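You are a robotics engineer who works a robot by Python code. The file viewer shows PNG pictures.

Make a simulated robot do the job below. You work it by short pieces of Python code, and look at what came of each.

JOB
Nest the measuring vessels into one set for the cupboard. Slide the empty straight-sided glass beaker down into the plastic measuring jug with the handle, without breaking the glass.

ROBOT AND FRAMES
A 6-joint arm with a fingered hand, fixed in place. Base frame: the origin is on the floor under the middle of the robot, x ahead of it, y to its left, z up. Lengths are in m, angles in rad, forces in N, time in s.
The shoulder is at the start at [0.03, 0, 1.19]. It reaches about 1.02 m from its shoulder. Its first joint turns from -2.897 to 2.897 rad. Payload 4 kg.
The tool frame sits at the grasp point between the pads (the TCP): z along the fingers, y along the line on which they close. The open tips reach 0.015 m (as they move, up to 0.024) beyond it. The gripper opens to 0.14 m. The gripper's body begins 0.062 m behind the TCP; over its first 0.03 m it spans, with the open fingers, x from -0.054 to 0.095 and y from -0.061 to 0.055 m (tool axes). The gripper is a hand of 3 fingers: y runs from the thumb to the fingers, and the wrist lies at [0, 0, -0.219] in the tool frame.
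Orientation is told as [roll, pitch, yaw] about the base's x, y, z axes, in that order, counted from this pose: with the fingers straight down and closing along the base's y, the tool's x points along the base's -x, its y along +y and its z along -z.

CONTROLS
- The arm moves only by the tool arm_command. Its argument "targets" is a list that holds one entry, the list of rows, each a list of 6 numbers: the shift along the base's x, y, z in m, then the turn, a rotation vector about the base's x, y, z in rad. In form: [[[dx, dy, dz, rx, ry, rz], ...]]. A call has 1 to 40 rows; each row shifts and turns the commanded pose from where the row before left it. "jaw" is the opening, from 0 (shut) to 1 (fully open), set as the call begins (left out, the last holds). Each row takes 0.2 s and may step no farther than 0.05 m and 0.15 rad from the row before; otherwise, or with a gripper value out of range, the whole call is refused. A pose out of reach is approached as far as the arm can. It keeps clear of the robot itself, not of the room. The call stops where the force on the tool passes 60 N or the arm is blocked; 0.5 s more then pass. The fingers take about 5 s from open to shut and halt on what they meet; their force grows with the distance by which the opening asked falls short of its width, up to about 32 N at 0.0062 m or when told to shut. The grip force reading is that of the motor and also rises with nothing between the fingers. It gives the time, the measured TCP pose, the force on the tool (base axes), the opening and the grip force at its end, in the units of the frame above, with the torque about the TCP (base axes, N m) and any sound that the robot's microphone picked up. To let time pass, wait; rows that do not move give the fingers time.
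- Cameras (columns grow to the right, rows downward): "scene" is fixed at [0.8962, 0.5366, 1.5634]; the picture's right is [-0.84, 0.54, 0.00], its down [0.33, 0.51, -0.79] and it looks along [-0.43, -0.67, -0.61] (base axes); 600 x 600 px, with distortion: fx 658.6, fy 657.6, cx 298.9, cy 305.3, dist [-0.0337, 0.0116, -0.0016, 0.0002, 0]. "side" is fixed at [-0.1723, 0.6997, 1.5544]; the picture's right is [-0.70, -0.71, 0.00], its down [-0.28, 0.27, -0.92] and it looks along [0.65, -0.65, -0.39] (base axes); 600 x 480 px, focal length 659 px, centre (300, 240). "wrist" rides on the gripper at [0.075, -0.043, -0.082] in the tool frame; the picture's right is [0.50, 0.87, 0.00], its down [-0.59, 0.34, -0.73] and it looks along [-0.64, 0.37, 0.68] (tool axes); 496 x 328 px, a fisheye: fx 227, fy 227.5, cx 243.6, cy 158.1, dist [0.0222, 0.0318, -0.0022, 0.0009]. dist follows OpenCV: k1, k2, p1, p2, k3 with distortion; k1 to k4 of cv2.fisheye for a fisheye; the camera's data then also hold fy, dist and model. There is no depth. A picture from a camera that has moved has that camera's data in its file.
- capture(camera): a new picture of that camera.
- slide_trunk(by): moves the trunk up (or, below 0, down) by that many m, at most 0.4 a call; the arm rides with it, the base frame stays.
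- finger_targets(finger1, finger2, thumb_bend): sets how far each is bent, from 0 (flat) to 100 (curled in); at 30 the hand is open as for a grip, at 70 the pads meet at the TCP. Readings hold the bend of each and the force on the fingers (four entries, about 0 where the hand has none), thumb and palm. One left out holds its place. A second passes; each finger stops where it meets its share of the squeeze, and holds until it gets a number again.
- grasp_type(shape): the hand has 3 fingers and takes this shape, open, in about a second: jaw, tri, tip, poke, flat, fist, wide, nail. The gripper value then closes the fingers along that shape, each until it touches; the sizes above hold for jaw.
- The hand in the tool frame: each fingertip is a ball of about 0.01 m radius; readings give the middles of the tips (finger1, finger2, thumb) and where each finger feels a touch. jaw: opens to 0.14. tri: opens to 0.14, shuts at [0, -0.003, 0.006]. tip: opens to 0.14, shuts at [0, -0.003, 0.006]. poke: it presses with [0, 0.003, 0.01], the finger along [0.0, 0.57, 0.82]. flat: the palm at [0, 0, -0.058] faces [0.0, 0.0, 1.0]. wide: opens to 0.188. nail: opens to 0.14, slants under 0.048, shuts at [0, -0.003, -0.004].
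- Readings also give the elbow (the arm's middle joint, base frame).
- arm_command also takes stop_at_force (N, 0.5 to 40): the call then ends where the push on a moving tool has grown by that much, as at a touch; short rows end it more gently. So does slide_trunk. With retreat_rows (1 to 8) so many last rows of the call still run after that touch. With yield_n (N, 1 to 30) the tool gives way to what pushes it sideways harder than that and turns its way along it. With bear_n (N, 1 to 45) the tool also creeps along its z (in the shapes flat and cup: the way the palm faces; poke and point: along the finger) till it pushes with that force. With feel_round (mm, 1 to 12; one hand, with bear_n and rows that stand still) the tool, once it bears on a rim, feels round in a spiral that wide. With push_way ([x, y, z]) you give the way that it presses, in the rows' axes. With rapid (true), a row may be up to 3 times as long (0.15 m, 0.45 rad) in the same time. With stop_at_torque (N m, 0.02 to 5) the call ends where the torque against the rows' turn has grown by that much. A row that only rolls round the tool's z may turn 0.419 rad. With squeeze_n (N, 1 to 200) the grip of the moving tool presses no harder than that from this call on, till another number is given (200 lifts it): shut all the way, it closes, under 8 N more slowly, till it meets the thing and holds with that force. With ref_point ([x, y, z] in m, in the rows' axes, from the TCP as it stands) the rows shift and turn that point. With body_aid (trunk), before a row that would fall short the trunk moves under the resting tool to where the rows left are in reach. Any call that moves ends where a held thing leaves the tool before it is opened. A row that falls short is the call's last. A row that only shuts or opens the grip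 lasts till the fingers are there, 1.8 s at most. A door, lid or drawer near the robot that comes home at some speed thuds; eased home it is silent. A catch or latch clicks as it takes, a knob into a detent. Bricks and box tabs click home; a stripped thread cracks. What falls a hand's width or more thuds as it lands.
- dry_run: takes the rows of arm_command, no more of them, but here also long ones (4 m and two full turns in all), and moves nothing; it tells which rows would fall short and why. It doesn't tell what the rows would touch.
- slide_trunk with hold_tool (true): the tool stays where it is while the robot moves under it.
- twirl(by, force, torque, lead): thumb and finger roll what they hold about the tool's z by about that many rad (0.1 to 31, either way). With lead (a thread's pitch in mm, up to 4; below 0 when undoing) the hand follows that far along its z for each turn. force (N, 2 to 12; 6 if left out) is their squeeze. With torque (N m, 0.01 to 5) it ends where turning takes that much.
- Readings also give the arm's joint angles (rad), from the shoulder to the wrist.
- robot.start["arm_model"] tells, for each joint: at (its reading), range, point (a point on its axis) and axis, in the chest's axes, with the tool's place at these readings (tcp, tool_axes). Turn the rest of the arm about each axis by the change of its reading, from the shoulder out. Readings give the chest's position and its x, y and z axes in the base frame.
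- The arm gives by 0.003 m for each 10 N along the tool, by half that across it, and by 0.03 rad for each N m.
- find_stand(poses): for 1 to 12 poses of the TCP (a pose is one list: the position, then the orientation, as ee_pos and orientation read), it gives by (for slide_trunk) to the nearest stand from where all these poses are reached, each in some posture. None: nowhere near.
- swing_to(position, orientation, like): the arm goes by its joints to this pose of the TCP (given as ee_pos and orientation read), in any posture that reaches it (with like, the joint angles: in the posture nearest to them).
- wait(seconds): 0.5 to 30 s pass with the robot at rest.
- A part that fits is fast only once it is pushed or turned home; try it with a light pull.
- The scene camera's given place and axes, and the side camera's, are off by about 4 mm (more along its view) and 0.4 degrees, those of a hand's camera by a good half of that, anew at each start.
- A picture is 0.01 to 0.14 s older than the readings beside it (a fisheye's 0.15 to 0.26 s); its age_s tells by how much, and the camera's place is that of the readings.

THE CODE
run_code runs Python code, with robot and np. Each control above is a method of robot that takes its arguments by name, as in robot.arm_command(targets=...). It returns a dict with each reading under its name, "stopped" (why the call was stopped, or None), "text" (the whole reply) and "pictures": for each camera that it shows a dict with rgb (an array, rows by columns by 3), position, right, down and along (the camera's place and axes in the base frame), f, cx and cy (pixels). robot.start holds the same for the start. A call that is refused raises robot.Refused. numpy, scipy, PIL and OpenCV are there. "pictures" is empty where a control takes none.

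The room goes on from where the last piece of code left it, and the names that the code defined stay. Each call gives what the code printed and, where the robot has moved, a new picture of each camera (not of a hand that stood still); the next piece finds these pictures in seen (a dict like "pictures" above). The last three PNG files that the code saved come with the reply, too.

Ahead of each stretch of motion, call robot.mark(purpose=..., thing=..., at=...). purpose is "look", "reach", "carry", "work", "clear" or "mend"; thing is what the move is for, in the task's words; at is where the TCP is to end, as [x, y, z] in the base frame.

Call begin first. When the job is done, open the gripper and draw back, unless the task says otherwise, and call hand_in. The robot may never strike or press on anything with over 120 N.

Request:
begin()

```text
The code runs in /workdir/runs/start0.
time: 0.0
ee_pos: [0.4014, -0.2189, 1.2578]
orientation: [0.0, 0.0, 0.0]
wrist_force: [-0.2, -0.1, 0.8]
wrist_torque: [-0.03, 0.01, 0.01]
finger_gap: 0.1401
gripper_force: 0.1
shape: jaw
bend: [30.0, 30.0, 30.0]
finger forces: [0.1, 0.1, 0.1, 0.0, 0.0, 0.0]
fingertips: [[0.07, 0.0398, 0.006], [-0.0696, 0.0394, 0.006], [-0.0004, -0.0797, 0.0062]]
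joint angles: [0.534, 0.01, 0.0, 1.803, 0.0, 1.571, -2.103]
elbow: [0.034, -0.0046, 1.5537]
trunk travel left (down, up): [-0.19, 0.4]
chest position: [-0.0002, 0.0004, 1.1906]
chest axes: [[1.0, -0.0002, -0.0001], [0.0002, 1.0, 0.0], [0.0001, 0.0, 1.0]]
at 0 s; pictures: scene, wrist, side
```

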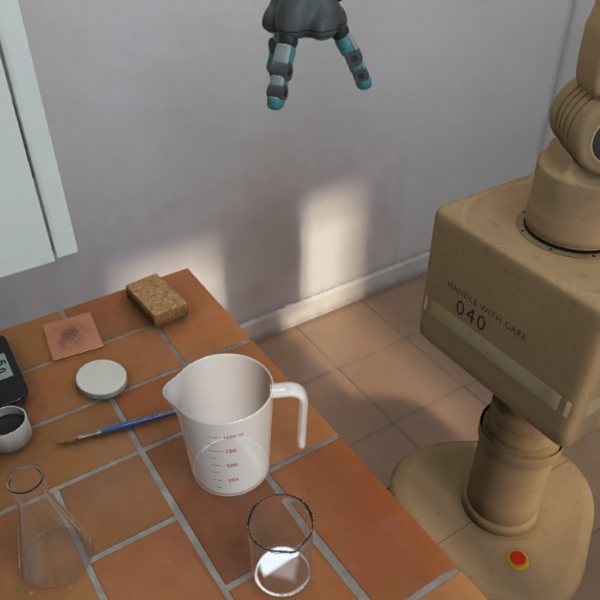

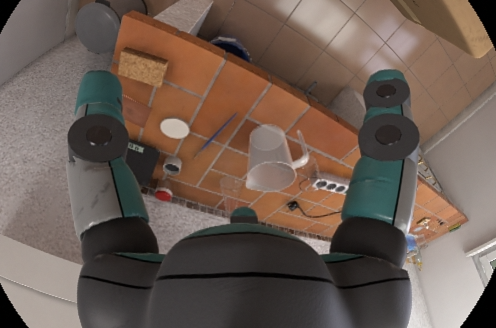

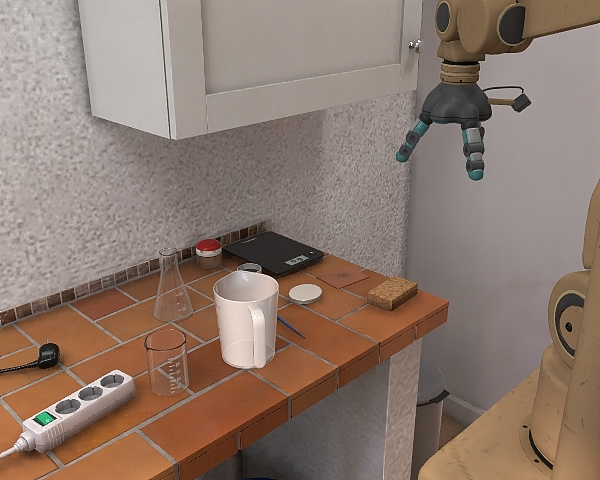

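```python
from PIL import Image
import cv2
S=robot.start
print({k:v for k,v in S.items() if k not in('pictures','text')})
P=S['pictures']
for c in P:
    print(c,{k:v for k,v in P[c].items() if k!='rgb'})
def crop(pic,box,s,name):
    im=Image.fromarray(np.asarray(pic['rgb']).astype(np.uint8)).crop(box)
    im=im.resize((im.width*s,im.height*s),Image.BICUBIC); im.save(name)
crop(P['scene'],(150,335,350,600),4,'a.png')
crop(P['side'],(125,255,305,405),6,'b.png')
crop(P['wrist'],(200,100,360,220),6,'c.png')
```

```text
{'stopped': None, 'time': 0.0, 'ee_pos': [0.4014, -0.2189, 1.2578], 'orientation': [0.0, 0.0, 0.0], 'wrist_force': [-0.2, -0.1, 0.8], 'wrist_torque': [-0.03, 0.01, 0.01], 'finger_gap': 0.1401, 'gripper_force': 0.1, 'shape': 'jaw', 'bend': [30.0, 30.0, 30.0], 'finger forces': [0.1, 0.1, 0.1, 0.0, 0.0, 0.0], 'fingertips': [[0.07, 0.0398, 0.006], [-0.0696, 0.0394, 0.006], [-0.0004, -0.0797, 0.0062]], 'joint angles': [0.534, 0.01, 0.0, 1.803, 0.0, 1.571, -2.103], 'elbow': [0.034, -0.0046, 1.5537], 'trunk travel left (down, up)': [-0.19, 0.4], 'chest position': [-0.0002, 0.0004, 1.1906], 'chest axes': [[1.0, -0.0002, -0.0001], [0.0002, 1.0, 0.0], [0.0001, 0.0, 1.0]], 'arm_model': {'at': [0.53337, 0.01047, 0.0, 1.8024, -0.00017, 1.5708, -2.10399], 'range': [[-2.86234, 2.86234], [-0.90757, 1.46608], [0.0, 0.0], [0.48869, 2.9147], [-2.86234, 2.86234], [-2.00713, 2.00713], [-3.00197, 3.00197]], 'point': [[0.0299, 0.0, -0.1654], [0.0298, 0.0, 0.0003], [0.0308, -0.0006, 0.1094], [0.0331, -0.0019, 0.3642], [0.3147, -0.1682, 0.2871], [0.4008, -0.2191, 0.2872], [0.4008, -0.2191, 0.2222]], 'axis': [[0.0001, 0.0, -1.0], [0.0, 0.0, 0.0], [0.0, 0.0, 0.0], [0.0, 0.0, 0.0], [0.8611, -0.5085, 0.0001], [0.5085, 0.8611, 0.0], [0.0001, -0.0001, -1.0]], 'slides': [False, False, False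, False, False, False, False], 'tcp': [0.4008, -0.2191, 0.0681], 'tool_axes': [[-1.0, 0.0003, -0.0001], [0.0003, 1.0, -0.0001], [0.0001, -0.0001, -1.0]]}}
scene {'position': array([0.8962, 0.5366, 1.5634]), 'right': array([-0.8432,  0.5376,  0.    ]), 'down': array([ 0.3275,  0.5137, -0.793 ]), 'along': array([-0.4263, -0.6687, -0.6092]), 'f': 658.6, 'cx': 298.9, 'cy': 305.3, 'fy': 657.6, 'dist': array([-0.0337,  0.0116, -0.0016,  0.0002,  0.    ]), 'model': 'radial', 'age_s': 0.085}
wrist {'position': array([ 0.3267, -0.2625,  1.3406]), 'right': array([-4.993e-01,  8.665e-01,  5.000e-04]), 'down': array([0.5889, 0.339 , 0.7337]), 'along': array([ 0.6356,  0.3666, -0.6795]), 'f': 227.0, 'cx': 243.6, 'cy': 158.1, 'fy': 227.5, 'dist': array([ 0.0222,  0.0318, -0.0022,  0.0009]), 'model': 'fisheye', 'age_s': 0.185}
side {'position': array([-0.1723,  0.6997,  1.5544]), 'right': array([-0.704 , -0.7102,  0.    ]), 'down': array([-0.2762,  0.2738, -0.9213]), 'along': array([ 0.6543, -0.6486, -0.3889]), 'f': 659.4, 'cx': 300.0, 'cy': 240.0, 'age_s': 0.075}
at 0 s; pictures: a.png, b.png, c.png
```

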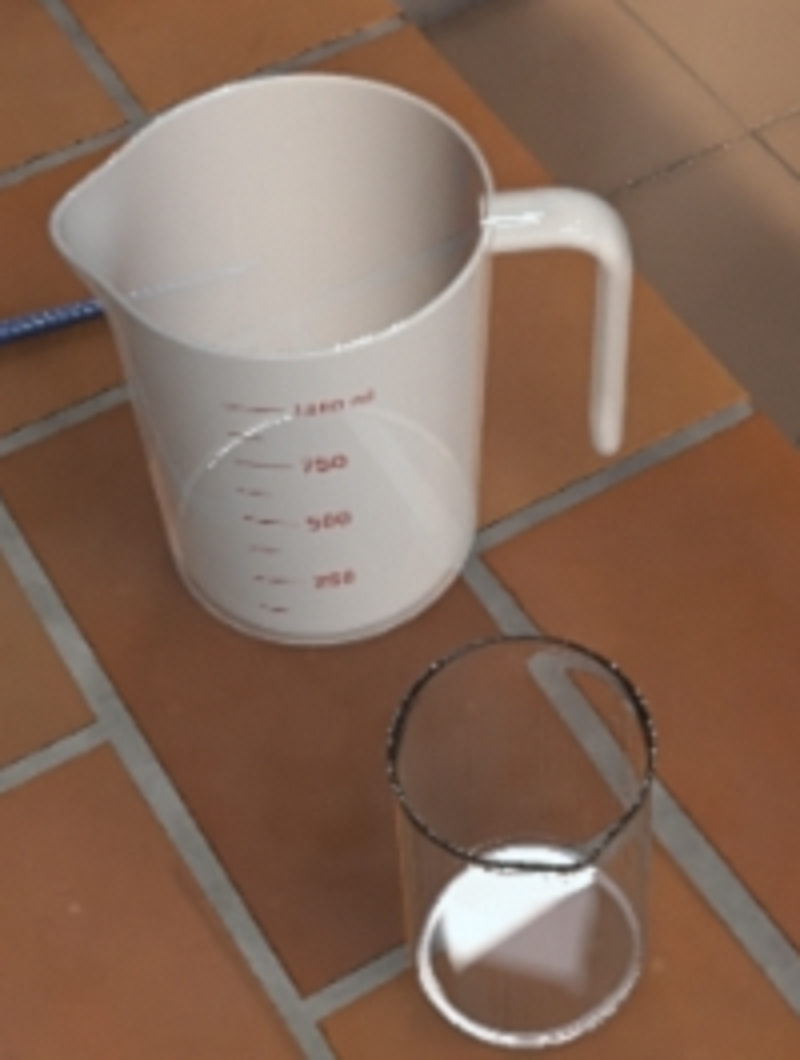

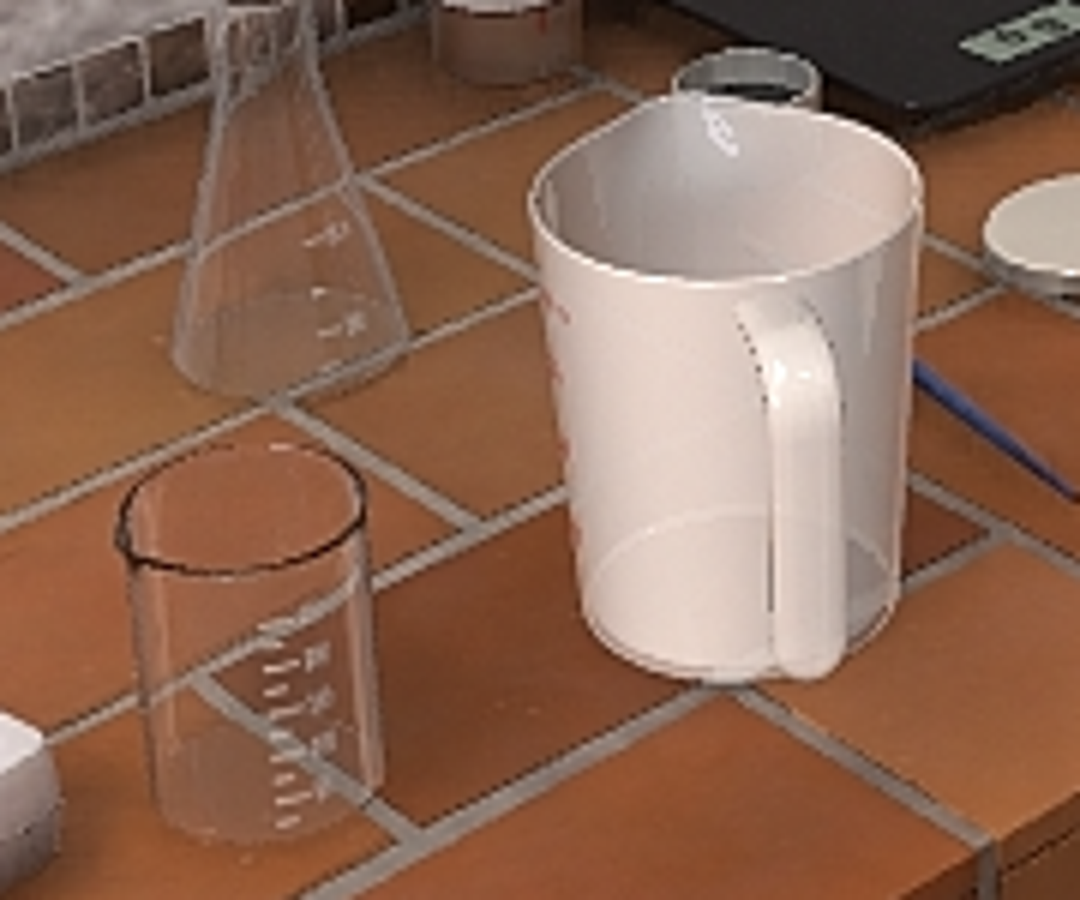

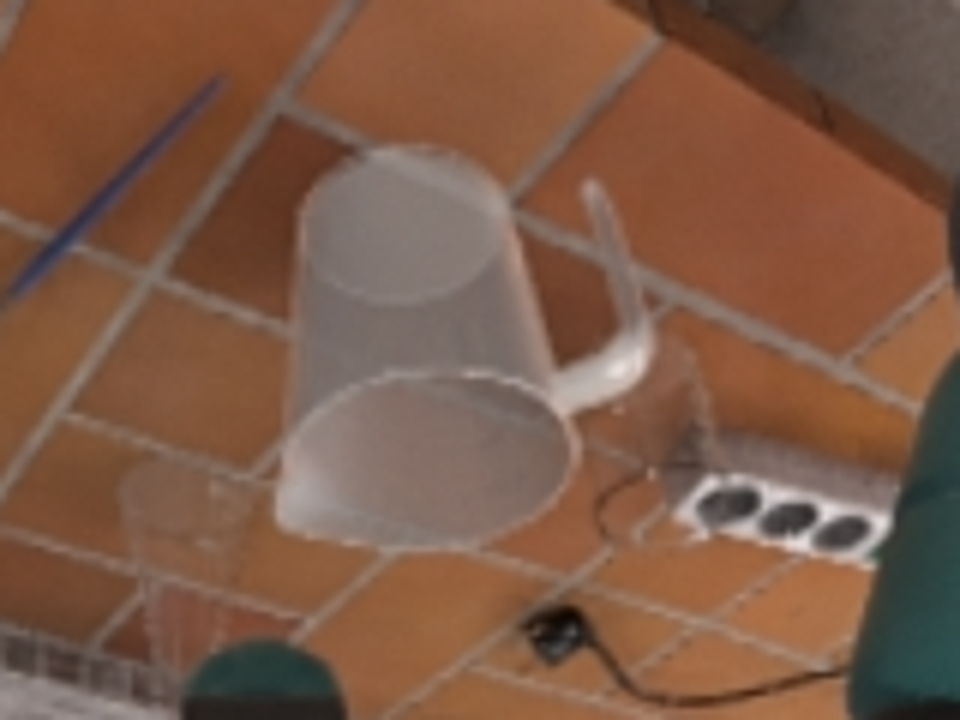

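```python
from scipy.optimize import least_squares
def camK(c):
    return np.array([[c['f'],0,c['cx']],[0,c.get('fy',c['f']),c['cy']],[0,0,1.]])
def camR(c):
    R=np.array([c['right'],c['down'],c['along']],float)
    u,s,vt=np.linalg.svd(R); return u@vt
def proj(c,X):
    X=np.atleast_2d(np.array(X,float)); Y=(X-c['position'])@camR(c).T
    K=camK(c)
    if c.get('model')=='fisheye':
        k=c['dist']; r=np.hypot(Y[:,0],Y[:,1]); th=np.arctan2(r,Y[:,2])
        td=th*(1+k[0]*th**2+k[1]*th**4+k[2]*th**6+k[3]*th**8)
        s=td/np.maximum(r,1e-12)
        return np.c_[K[0,0]*Y[:,0]*s+K[0,2],K[1,1]*Y[:,1]*s+K[1,2]]
    d=np.array(c.get('dist',np.zeros(5)),float)
    return cv2.projectPoints(Y.reshape(-1,1,3),np.zeros(3),np.zeros(3),K,d)[0].reshape(-1,2)
def ray(c,uv):
    uv=np.atleast_2d(np.array(uv,float)); K=camK(c)
    if c.get('model')=='fisheye':
        k=c['dist']; x=(uv[:,0]-K[0,2])/K[0,0]; y=(uv[:,1]-K[1,2])/K[1,1]
        td=np.hypot(x,y); th=td.copy()
        for i in range(20):
            f=th*(1+k[0]*th**2+k[1]*th**4+k[2]*th**6+k[3]*th**8)-td
            df=1+3*k[0]*th**2+5*k[1]*th**4+7*k[2]*th**6+9*k[3]*th**8
            th-=f/df
        s=np.sin(th)/np.maximum(td,1e-12)
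        d=np.c_[x*s,y*s,np.cos(th)]
    else:
        n=cv2.undistortPoints(uv.reshape(-1,1,2),K,np.array(c.get('dist',np.zeros(5)),float)).reshape(-1,2)
        d=np.c_[n,np.ones(len(n))]
    d=d@camR(c); return d/np.linalg.norm(d,axis=1)[:,None]
def onz(c,uv,z):
    d=ray(c,uv); return c['position']+d*((z-c['position'][2])/d[:,2])[:,None]
def tri(obs):
    A=np.zeros((3,3));b=np.zeros(3)
    for c,uv in obs:
        d=ray(c,uv)[0];M=np.eye(3)-np.outer(d,d);A+=M;b+=M@c['position']
    X=np.linalg.solve(A,b)
    return X,[np.round(proj(c,X)[0]-uv,1) for c,uv in obs]
sc,sd,w0=P['scene'],P['side'],P['wrist']
A=lambda pts:(np.array(pts,float))/4+[150,335]-0.5
B=lambda pts:(np.array(pts,float))/6+[125,255]-0.5
C=lambda pts:(np.array(pts,float))/6+[200,100]-0.5
def fitcirc(obs,x0,z=None):
    def res(p):
        r=[]
        for c,uv in obs:
            X=onz(c,uv,p[2] if z is None else z); r+=list(np.hypot(X[:,0]-p[0],X[:,1]-p[1])-p[3])
        return np.array(r)
    s=least_squares(res,x0); return s.x.round(4),(s.fun*1000).round(1)
br=[(sc,A([(520,637),(460,651),(410,695),(391,760),(410,815),(460,855),(580,648),(630,688),(653,750),(640,803)])),(sd,B([(265,445),(200,455),(150,480),(180,567),(230,571),(290,563),(340,540),(366,500),(335,460)]))]
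print('beaker rim',fitcirc(br,[.55,.1,.95,.035]))
bb=[(sc,A([(418,960),(440,1012),(480,1039),(530,1047),(590,1030),(630,990),(643,945)])),(sd,B([(157,800),(190,832),(250,843),(320,832),(370,802),(385,770)]))]
print('beaker base',fitcirc(bb,[.55,.1,.85,.035]))
jr=[(sc,A([(310,75),(230,90),(400,92),(460,135),(489,190),(470,265),(400,328),(340,349),(270,357),(200,347)])),(sd,B([(533,205),(560,248),(620,274),(700,284),(790,277),(870,250),(920,195),(890,145),(820,112)])),(w0,C([(440,372),(380,380),(510,382),(560,410),(578,450),(550,505),(480,540),(330,405)]))]
print('jug rim',fitcirc(jr,[.55,.0,1,.05]),fitcirc(jr[:2],[.55,.0,1,.05]))
jb=[(sc,A([(185,580),(240,628),(310,645),(390,628),(450,583)])),(sd,B([(585,620),(630,660),(700,681),(870,640),(898,600)]))]
print('jug base',fitcirc(jb,[.55,.0,.85,.05]))
# tile junctions
print(tri([(sc,A((468,555))),(sd,B((725,688))),(w0,C((510,207)))]))
print(tri([(sc,A((112,728))),(sd,B((480,528)))]))
print(tri([(sc,A((298,1015))),(sd,B((195,680)))]))
print(tri([(sc,A((748,403))),(sd,B((990,850))),(w0,C((660,38)))]))
print(tri([(sc,np.array((188,268))),(sd,np.array((449,301))),(w0,np.array((124,15)))]))
```

```text
beaker rim (array([0.6903, 0.1747, 0.9536, 0.0349]), array([-0.9, -1. , -1.3, -0.4,  0.8,  1.9, -0.6, -0.5,  0.9,  2.1,  1.1,
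       -0.2, -1.9, -2.2, -1.7,  0.2,  1.3,  1.4,  1. ]))
beaker base (array([0.6898, 0.1743, 0.8623, 0.035 ]), array([-2.4,  0.7,  1.8,  2.1,  2.1,  1. , -0.7, -2.9, -2.1, -1.3,  0.3,
        1. ,  0.3]))
jug rim (array([-1.1873383e+03,  5.0115440e+02,  1.0074000e+00,  1.2893577e+03]), array([ 14.7,  40.1, -12.6, -28.6, -34.2, -24.5,  -1.6,  16. ,  35.7,
        54.9,  31.8,   1.7, -20.6, -35.2, -40.9, -33.7,  -5.6,  30.2,
        60.8, -12.2,   7.9, -30.2, -37.8, -32.1,  -5.6,  30.7,  30.8])) (array([-812.5821,  330.4646,    1.0055,  877.8049]), array([  9.6,  35.2, -17.5, -33.4, -38.6, -28.4,  -5.2,  12.5,  32.3,
        51.5,  32. ,   1.8, -20.8, -35.7, -41.8, -34.9,  -7. ,  28.8,
        59.7]))
jug base (array([0.6682, 0.0085, 0.8613, 0.0517]), array([-0.5,  0.4,  1.5,  1.2,  0.5, -1.5, -1.6, -0.1,  0.1,  0. ]))
(array([0.63317335, 0.04655681, 0.85837224]), [array([ 1. , -1.2]), array([-1. ,  0.4]), array([-0.5, -0.1])])
(array([0.76172646, 0.04253398, 0.85673753]), [array([-0.4, -1.5]), array([-0.7,  0.7])])
(array([0.75631381, 0.15720898, 0.85426629]), [array([-0.5, -1.6]), array([-0.7,  0.7])])
(array([0.51833727, 0.04384256, 0.85882041]), [array([ 0.8, -0.2]), array([-1.2, -0.8]), array([-0.3, -0.8])])
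(array([ 0.51736757, -0.44544455,  0.86013643]), [array([ 0.9, -0.1]), array([-1.4,  0.1]), array([-0.9, -0.7])])
at 0 s; pictures: none, as the robot has not moved
```

```python
print('jug rim',fitcirc(jr,[.668,.008,1,.055]),fitcirc(jr[:2],[.668,.008,1,.055]))
crop(sc,(230,0,400,130),6,'a.png')
crop(sd,(380,0,560,200),5,'b.png')
crop(w0,(0,0,496,328),2,'c.png')
# cupboard corners
print(tri([(sc,np.array((77,251))),(sd,np.array((416,89)))]))
```

```text
jug rim (array([0.6678, 0.01  , 1.0051, 0.0593]), array([ 0.3, -0.9, -0.6, -1.9, -1.2, -1. ,  0.3,  0.4,  0.8,  1.3, -2.1,
       -1. , -0. ,  0.4,  1.2,  1.6,  1.7,  0.5,  2.8, -1.1, -0.9, -0.5,
        1.2,  1.8,  0.9, -1.8, -2.4])) (array([0.6689, 0.0079, 1.0038, 0.0598]), array([ 0. , -2. ,  0.1, -0.6,  0.3,  0.3,  1. ,  0.5,  0.3,  0.2, -1.6,
       -0.7, -0.2, -0.2,  0.2,  0.3,  0.4, -0.5,  2.3]))
(array([ 0.68373052, -0.35934457,  1.18682897]), [array([   6.2, -110.5]), array([-45.1,  61.9])])
at 0 s; pictures: a.png, b.png, c.png
```

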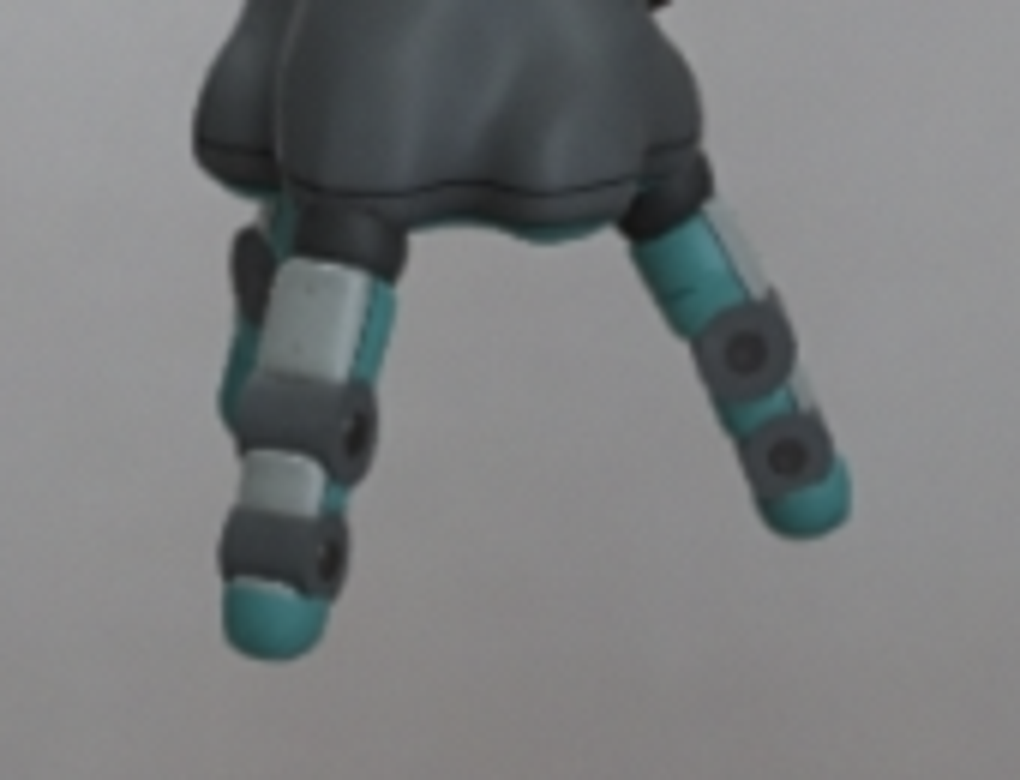

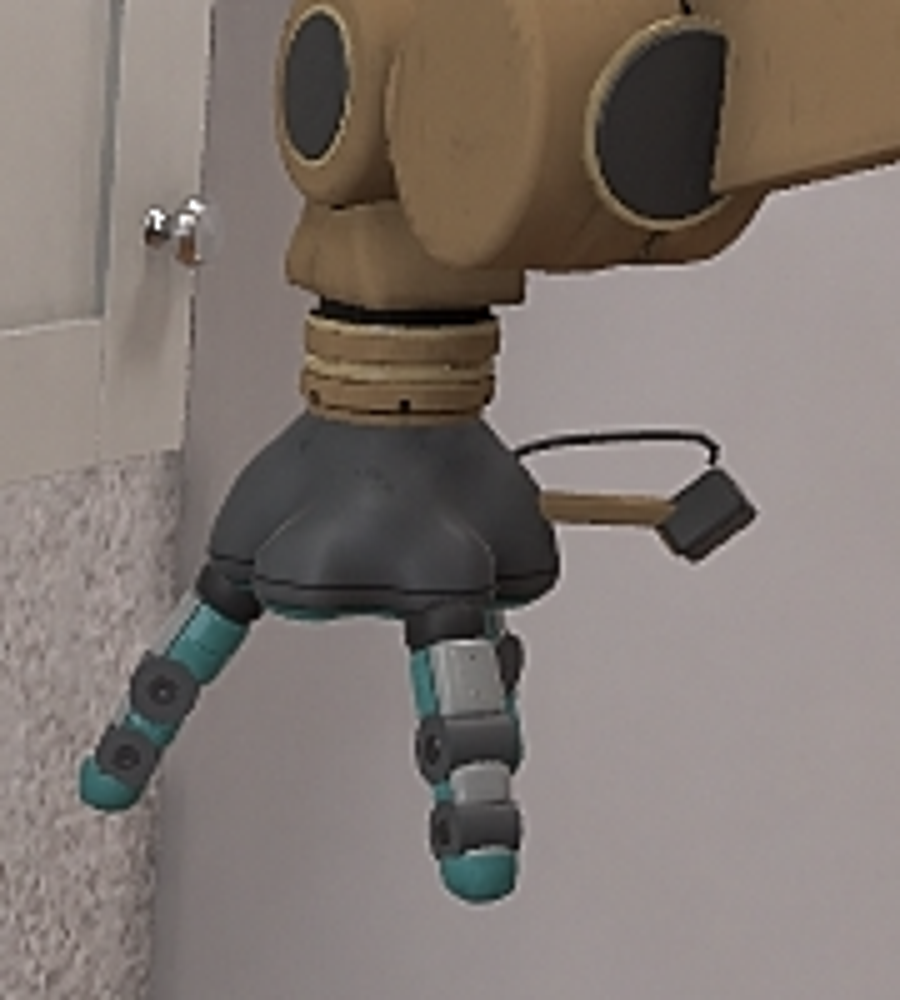

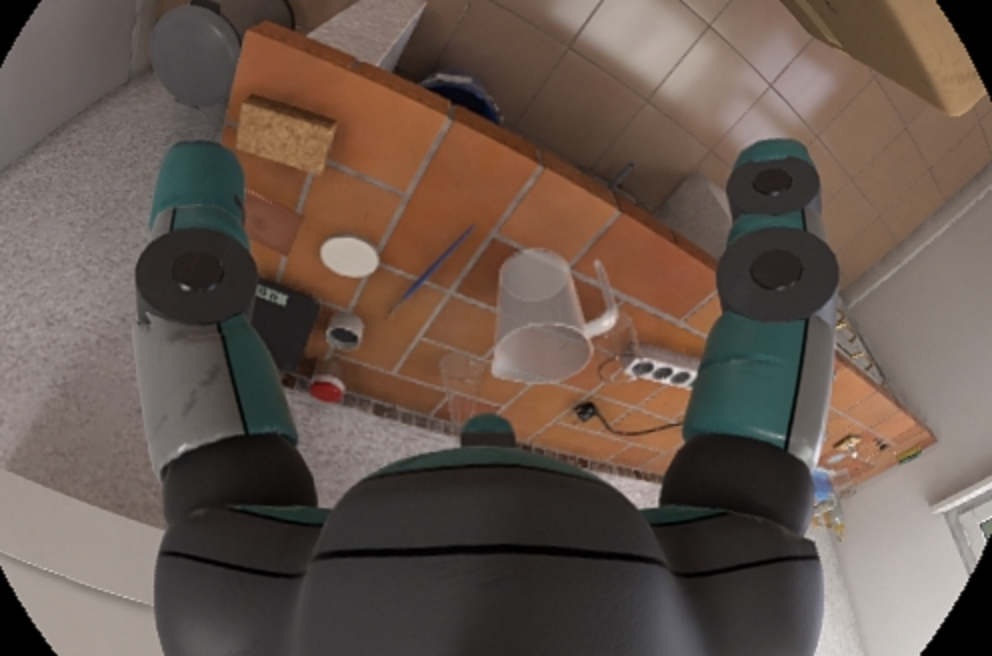

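```python
def onplane(c,uv,p0,n):
    d=ray(c,uv); n=np.array(n,float); t=((np.array(p0)-c['position'])@n)/(d@n); return c['position']+d*t[:,None]
print('wall foot',onz(sd,[(0,327),(150,274),(270,229)],0.858))
xw=onz(sd,[(150,274)],0.858)[0,0]+0.008
cb=onplane(sd,[(92,115)],[xw,0,0],[1,0,0])[0];print('cupb back',cb)
print('cupb front',onz(sd,[(175,139),(416,89)],cb[2]))
tcp=np.array(S['ee_pos'])
# finger 1 in scene
u=np.array([-0.866,0.5,0]); n=np.array([0.5,0.866,0])
for nm,p,off in [('d1',(745,353),.012),('d2',(788,458),.011),('tip',(805,492),0),('base',(665,195),0)]:
    X=onplane(sc,np.array(p)/6+[230,0]-.5,tcp+n*off,n)[0]-tcp; print(nm,round(X@u,4),round(-X[2],4))
for nm,p,off in [('d1',(776,270),-.012),('d2',(772,181),-.011)]:
    X=onplane(w0,np.array(p)/2-.5,tcp+n*off,n)[0]-tcp; print('wrist',nm,round(X@u,4),round(-X[2],4))
u=np.array([0,-1.,0]); n=np.array([-1.,0,0])
X=onplane(w0,np.array((197,271))/2-.5,tcp+n*.012,n)[0]-tcp; print('wrist thumb',round(X@u,4),round(-X[2],4))
u=np.array([0.866,0.5,0]); n=np.array([-0.5,0.866,0])
for nm,p,off in [('d1',(162,690),.012),('d2',(122,757),.011),('tip',(108,782),0),('base',(232,588),0)]:
    X=onplane(sd,np.array(p)/5+[380,0]-.5,tcp+n*off,n)[0]-tcp; print('side',nm,round(X@u,4),round(-X[2],4))
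def avgcap(cam,n=8):
    ps=[robot.capture(camera=cam)['pictures'][cam] for i in range(n)]
    p=dict(ps[-1]); p['rgb']=np.mean([np.asarray(q['rgb'],float) for q in ps],0); return p
sc0=avgcap('scene');sd0=avgcap('side');w00=avgcap('wrist')
crop(sc0,(155,345,315,505),7,'a.png')
crop(sd0,(200,260,295,375),9,'b.png')
crop(sc0,(235,485,330,600),9,'c.png')
print(robot.capture(camera='side')['text'])
```

```text
wall foot [[ 1.10759699  0.30494141  0.858     ]
 [ 1.10463648 -0.05496419  0.858     ]
 [ 1.11584852 -0.45778116  0.858     ]]
cupb back [1.11263648 0.04048539 1.25796653]
cupb front [[ 0.82071322  0.03467116  1.25796653]
 [ 0.81680094 -0.69345367  1.25796653]]
d1 0.0614 -0.0342
d2 0.0724 -0.0104
tip 0.0783 0.0012
base 0.0435 -0.065
wrist d1 0.0633 -0.0307
wrist d2 0.074 -0.0074
wrist thumb 0.0644 -0.0314
side d1 0.0645 -0.0314
side d2 0.0762 -0.0078
side tip 0.0815 0.0041
side base 0.0453 -0.0636
taken
at 0 s; pictures: a.png, b.png, c.png
```

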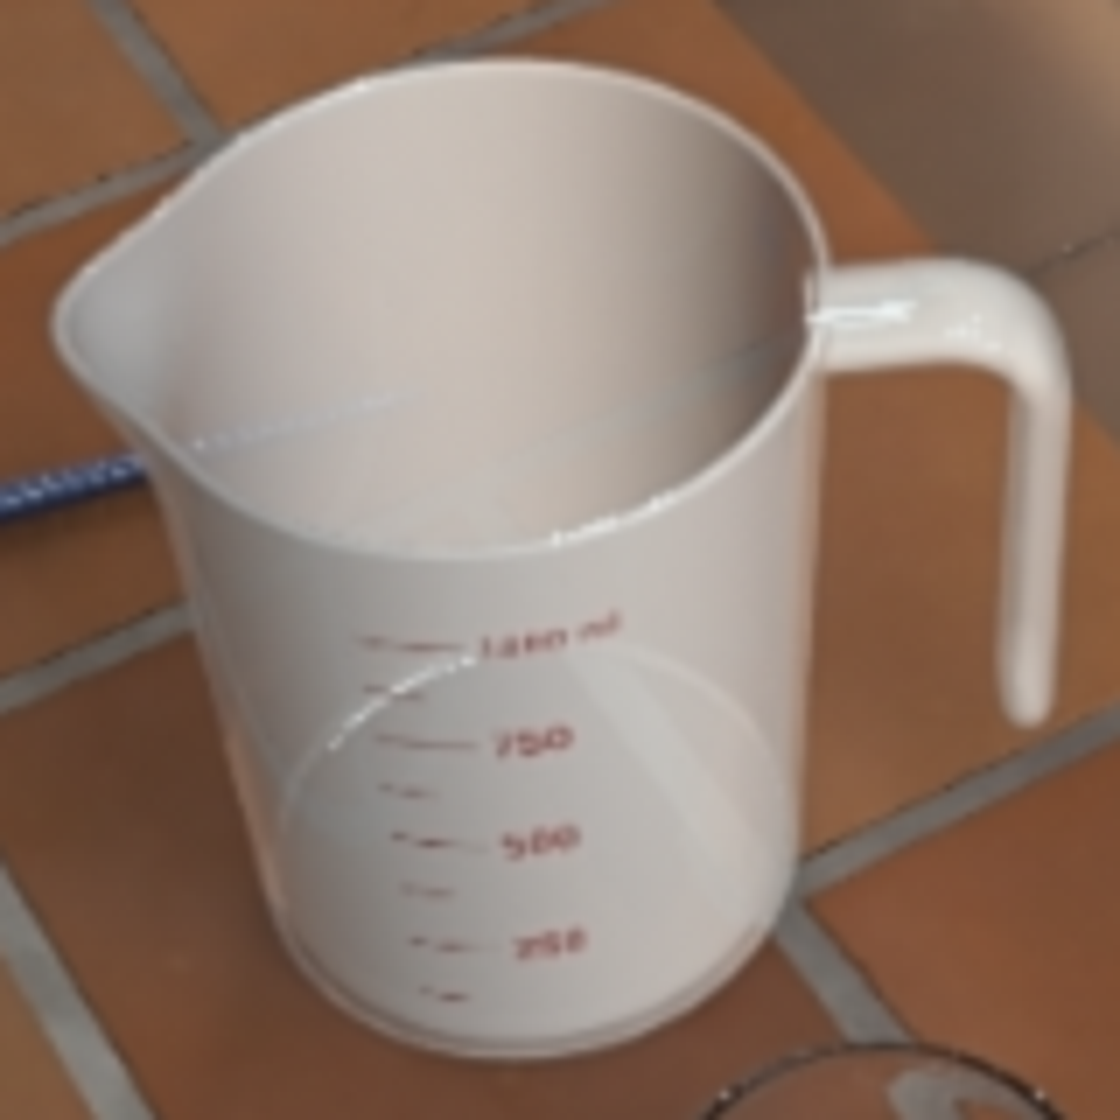

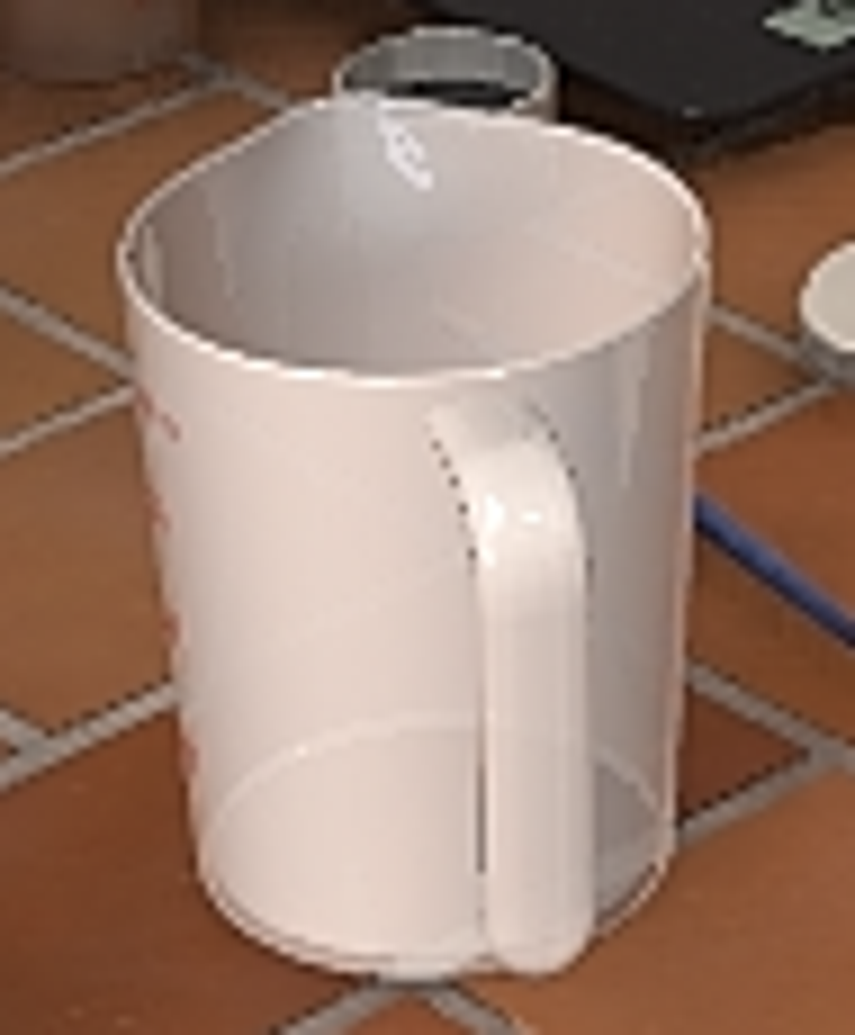

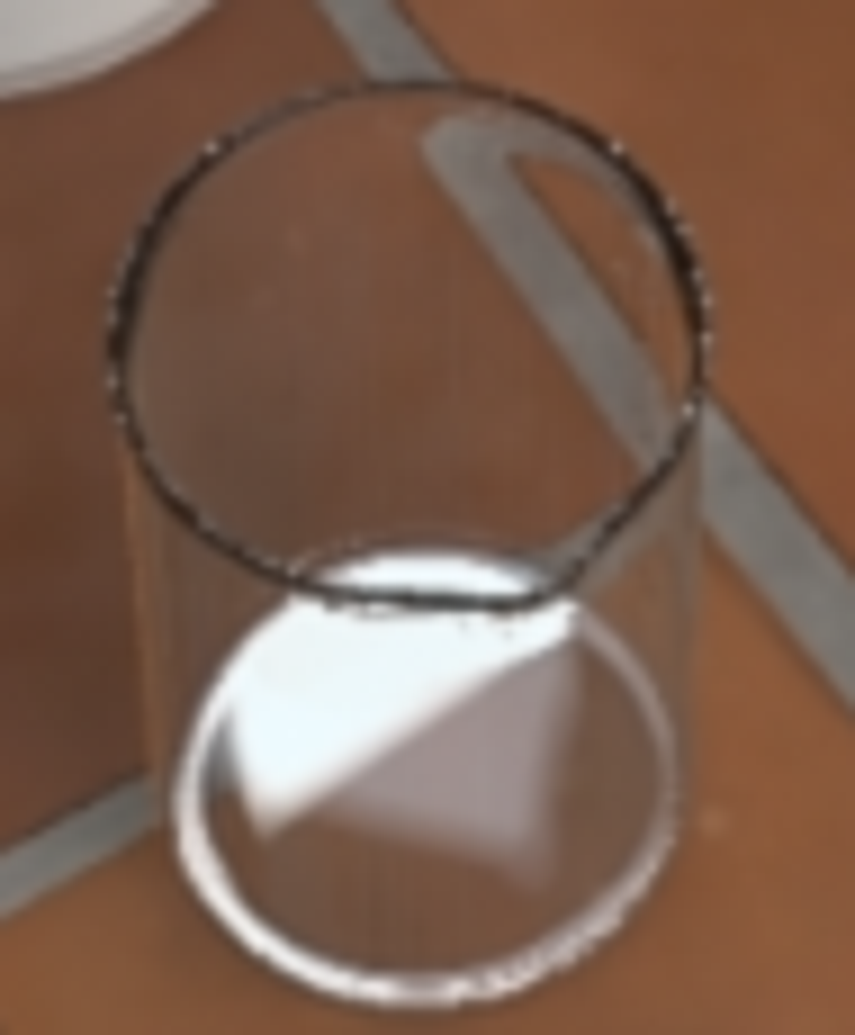

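```python
from math import comb
cmd=np.array(S['ee_pos'],float)
def bez(ctrl,n):
    ctrl=np.array(ctrl,float);m=len(ctrl)-1
    t=np.linspace(0,1,400)
    Pp=sum(comb(m,i)*((1-t)**(m-i)*t**i)[:,None]*ctrl[i] for i in range(m+1))
    s=np.r_[0,np.cumsum(np.linalg.norm(np.diff(Pp,axis=0),axis=1))]
    u=np.linspace(0,1,n+1); u=(1-np.cos(np.pi*u))/2*s[-1]
    return np.c_[[np.interp(u,s,Pp[:,k]) for k in range(3)]].T
def rows(path): return [list(map(float,d))+[0.,0.,0.] for d in np.diff(path,axis=0)]
goal=np.array([0.690,0.1745,0.992])
path=bez([cmd,[0.60,0.05,1.20],goal+[0,0,0.13],goal],25)
print(robot.dry_run(targets=[rows(path)+[[0,0,-0.04,0,0,0],[0,0,0.18,0,0,0],[-0.022,-0.166,0,0,0,0],[0,0,-0.18,0,0,0]]])['text'])
print(path.round(3)[::3])
print('spout',onz(sc,np.array((555,600))/9+[235,485]-.5,0.954)-[0.69,0.1745,0])
```

```text
every row is in reach
fingertips at the last pose, as now bent (base frame): [[0.598, 0.049, 0.946], [0.738, 0.048, 0.946], [0.668, -0.072, 0.946]]
[[ 0.401 -0.219  1.258]
 [ 0.414 -0.202  1.254]
 [ 0.449 -0.155  1.243]
 [ 0.501 -0.084  1.223]
 [ 0.562 -0.     1.193]
 [ 0.622  0.082  1.15 ]
 [ 0.668  0.144  1.091]
 [ 0.687  0.171  1.028]
 [ 0.69   0.174  0.994]]
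spout [[0.00507993 0.04138468 0.954     ]]
at 0 s; pictures: scene, wrist, side
```

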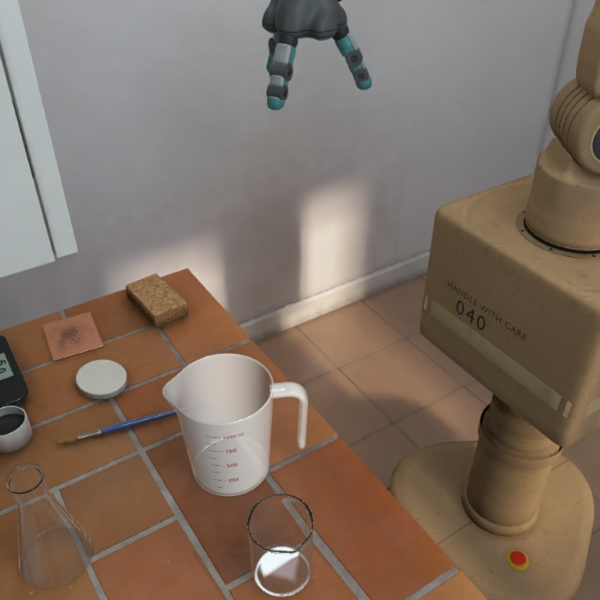

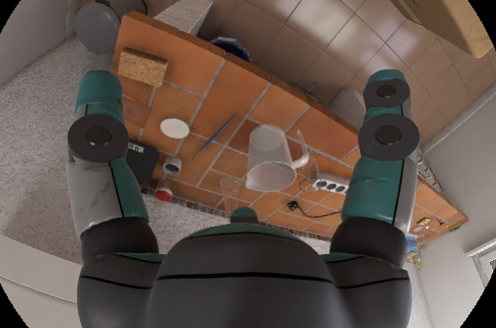

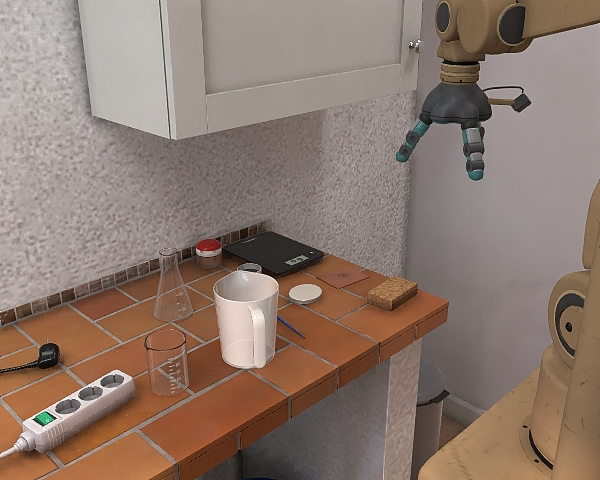

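```python
robot.mark(purpose="reach",thing="glass beaker",at=[0.690,0.1745,0.952])
r=robot.arm_command(targets=[rows(path)],jaw=0.04,squeeze_n=10)
cmd=goal.copy()
print(r['text'])
r1=r
sc1=avgcap('scene');sd1=avgcap('side');w1=avgcap('wrist')
crop(sc1,(195,350,375,600),4,'a.png')
crop(sd1,(105,230,245,405),6,'b.png')
crop(w1,(0,0,496,328),2,'c.png')
```

```text
time: 5.5
ee_pos: [0.6887, 0.175, 0.9917]
orientation: [0.0, 0.0, 0.0]
wrist_force: [-0.5, 0.9, 0.5]
wrist_torque: [0.0, -0.03, 0.0]
finger_gap: 0.0011
gripper_force: 0.1
shape: jaw
bend: [69.0, 69.0, 68.0]
finger forces: [0.0, 0.0, 0.0, 0.1, 0.0, 0.0]
fingertips: [[0.0101, 0.0062, 0.0065], [-0.0109, 0.0057, 0.0073], [-0.0003, -0.013, 0.0054]]
joint angles: [-0.26, 0.972, 0.0, 2.149, 0.0, 1.571, -1.311]
elbow: [0.3211, 0.077, 1.3938]
joints allow a turn about the tool's z of: [4.189, -1.571]
trunk travel left (down, up): [-0.19, 0.4]
chest position: [0.0, 0.0006, 1.1906]
chest axes: [[1.0, 0.0, -0.0003], [0.0, 1.0, -0.0001], [0.0003, 0.0001, 1.0]]
at 6 s; pictures: scene, wrist, side, a.png, b.png, c.png
```

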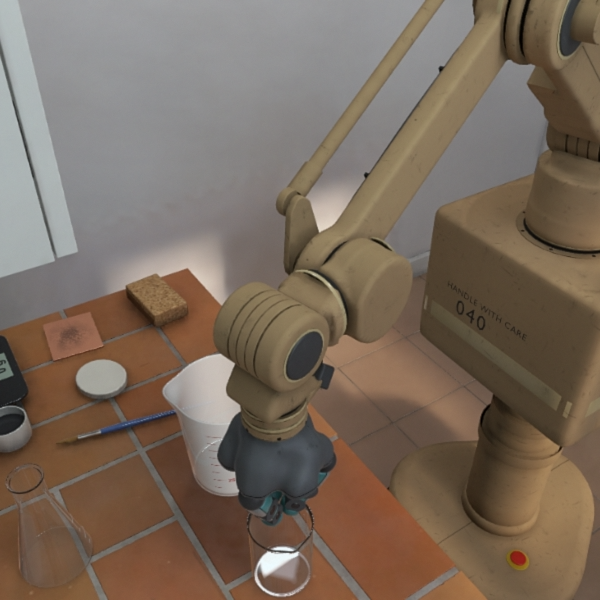

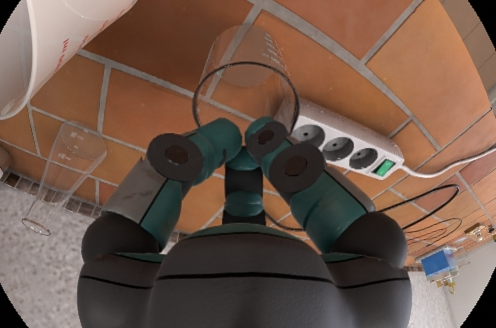

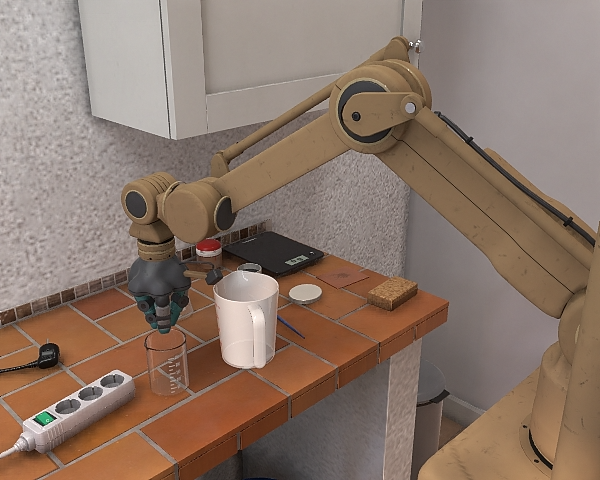

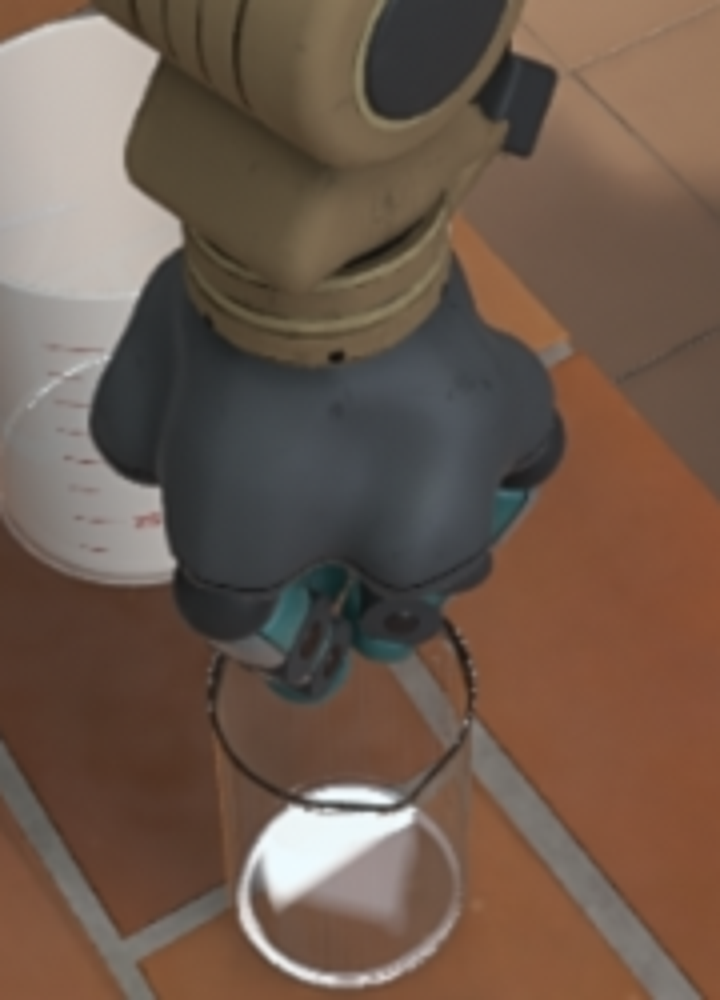

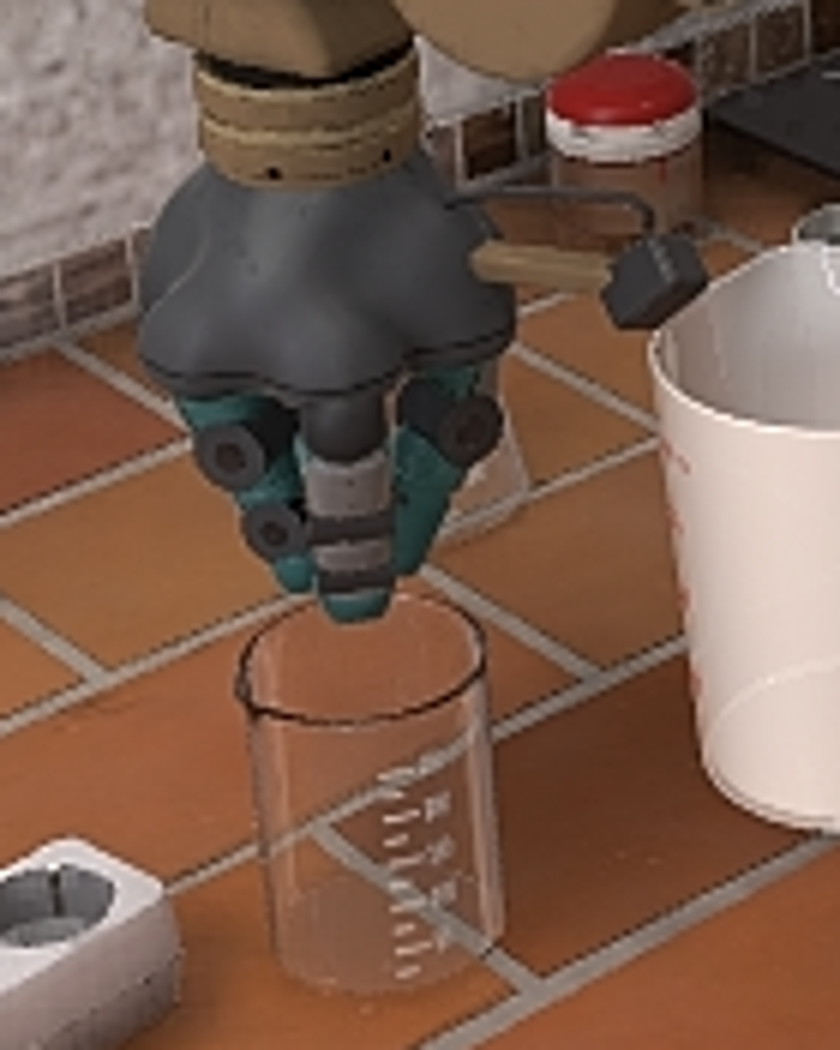

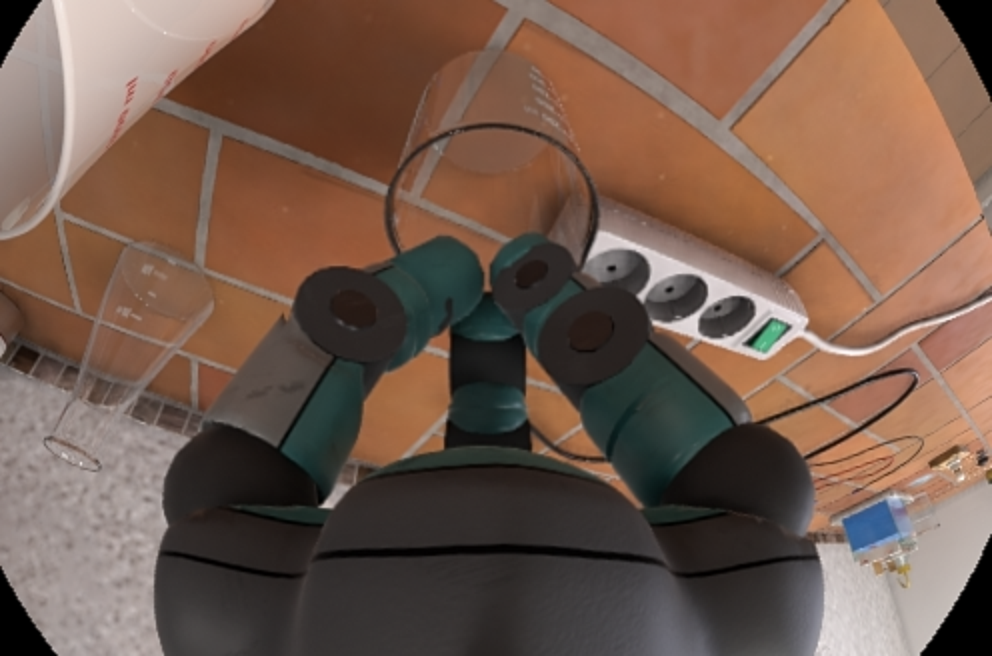

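```python
from scipy.ndimage import map_coordinates
from scipy.spatial.transform import Rotation as Ro
tcp=np.array(r1['ee_pos'])
u=np.array([-0.866,0.5,0]); n=np.array([0.5,0.866,0])
for nm,p,off in [('d1',(591,330),-.012),('d2',(532,272),-.011)]:
    X=onplane(w1,np.array(p)/2-.5,tcp+n*off,n)[0]-tcp; print('wrist',nm,round(X@u,4),round(-X[2],4))
u=np.array([0,-1.,0]); n=np.array([-1.,0,0])
X=onplane(w1,np.array((352,308))/2-.5,tcp+n*.012,n)[0]-tcp; print('wrist thumb',round(X@u,4),round(-X[2],4))
def ridge(c,cen,R,angs,dark=True,w=0.004):
    g=np.asarray(c['rgb'],float).mean(2); out=[]
    for a in np.radians(angs):
        p=proj(c,[[cen[0]+R*np.cos(a+d),cen[1]+R*np.sin(a+d),cen[2]] for d in(-.01,0,.01)])
        t=p[2]-p[0];t/=np.linalg.norm(t);nn=np.array([-t[1],t[0]])
        s=np.linspace(-w,w,81);q=p[1]+s[:,None]*nn
        v=map_coordinates(g,[q[:,1],q[:,0]],order=3)
        i=np.argmin(v) if dark else np.argmax(v)
        if 3<i<77: out.append(q[i])
    return np.array(out)
W=lambda p:np.array(p,float)/2-.5
wb=W([(398,245),(390,205),(402,168),(440,137),(490,126),(540,135),(578,162),(595,205),(588,248)])
print(fitcirc([(w1,wb)],[.69,.175,.954,.035],z=0.9535))
print(fitcirc(br+[(w1,wb)],[.69,.175,.954,.035]))
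ang=[a for a in range(120,410,10)]
rs=ridge(sc0,[.6903,.1755,.9536],.035,ang,w=3)
rd=ridge(sd0,[.6903,.1747,.9536],.035,list(range(120,250,10)),w=2)
cw=fitcirc([(w1,wb)],[.69,.175,.954,.035],z=0.9535)[0]
rw=ridge(w1,[cw[0],cw[1],.9535],cw[3],list(range(115,325,10)),w=3)
print(fitcirc([(sc0,rs),(sd0,rd),(w1,rw)],[.69,.175,.954,.035]))
for o in [(sc0,rs),(sd0,rd),(w1,rw)]: print(fitcirc([o],[.69,.175,.954,.035],z=.9535))
crop(w1,(100,10,400,260),4,'a.png')
crop(w1,(0,0,160,160),6,'b.png')
```

```text
wrist d1 0.0286 -0.0281
wrist d2 0.0179 -0.0055
wrist thumb 0.0351 -0.0257
(array([0.687 , 0.176 , 0.954 , 0.0333]), array([-0.3, -0.2,  0.4,  0.2, -0.2, -0.1,  0. , -0.4,  0.5]))
(array([0.6895, 0.1757, 0.9542, 0.0347]), array([-0.7, -0.2, -0. ,  0.9,  1.9,  2.5, -0.9, -1.3, -0.1,  1.2,  1.6,
        0.1, -1.9, -2.6, -1.9,  0.2,  1.5,  2. ,  1.7, -3.8, -2.5, -0.7,
        0.2,  0.7,  1.2,  1.2,  0.1, -0.3]))
(array([0.6898, 0.176 , 0.9535, 0.0346]), array([ 1. ,  0.7, -0.6, -1.1, -1.5, -1.4, -0.8, -0.7, -0.4, -0.3, -0.1,
       -0.1, -0.3, -0.2, -0.2, -0.2, -0.5, -0.3, -0.2, -0.5, -0.5,  0.2,
        0.1,  0.6,  1.6,  1.5,  1.6,  1.8,  1.5, -2.6, -2.2, -2.3, -1.4,
       -1.6, -1.4, -0.1,  0.9,  1.4,  1.7,  2.5,  1.9,  1.8, -0.1,  0.2,
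       -0. ,  0.5,  0.6,  1.8,  1.7,  1.6,  1.4,  1.1,  1. ,  0.8,  0.4,
        0.1, -0.1, -0.5, -0.8, -1.3, -2.2, -2.4, -2.8]))
(array([0.6906, 0.1766, 0.954 , 0.0348]), array([ 0.7,  0.6, -0.6, -0.9, -1.2, -0.9, -0.1,  0. ,  0.4,  0.5,  0.7,
        0.7,  0.5,  0.5,  0.4,  0.2, -0.2, -0.2, -0.3, -0.8, -0.9, -0.4,
       -0.6, -0.3,  0.6,  0.5,  0.5,  0.6,  0.3]))
(array([0.6894, 0.173 , 0.9677, 0.0343]), array([ 0.3,  0.3, -0.2,  0.2, -0.6, -0.9, -0.1,  0.4,  0.5,  0.2,  0.8,
       -0.3, -0.6]))
(array([0.6872, 0.1757, 0.954 , 0.0334]), array([ 0.2,  0.1, -0.5, -0.3, -0.4,  0.6,  0.4,  0.2,  0. , -0.2, -0.1,
       -0.1, -0.2, -0.1,  0. ,  0.1,  0.3,  0.2, -0.3,  0. , -0. ]))
at 6 s; pictures: a.png, b.png
```

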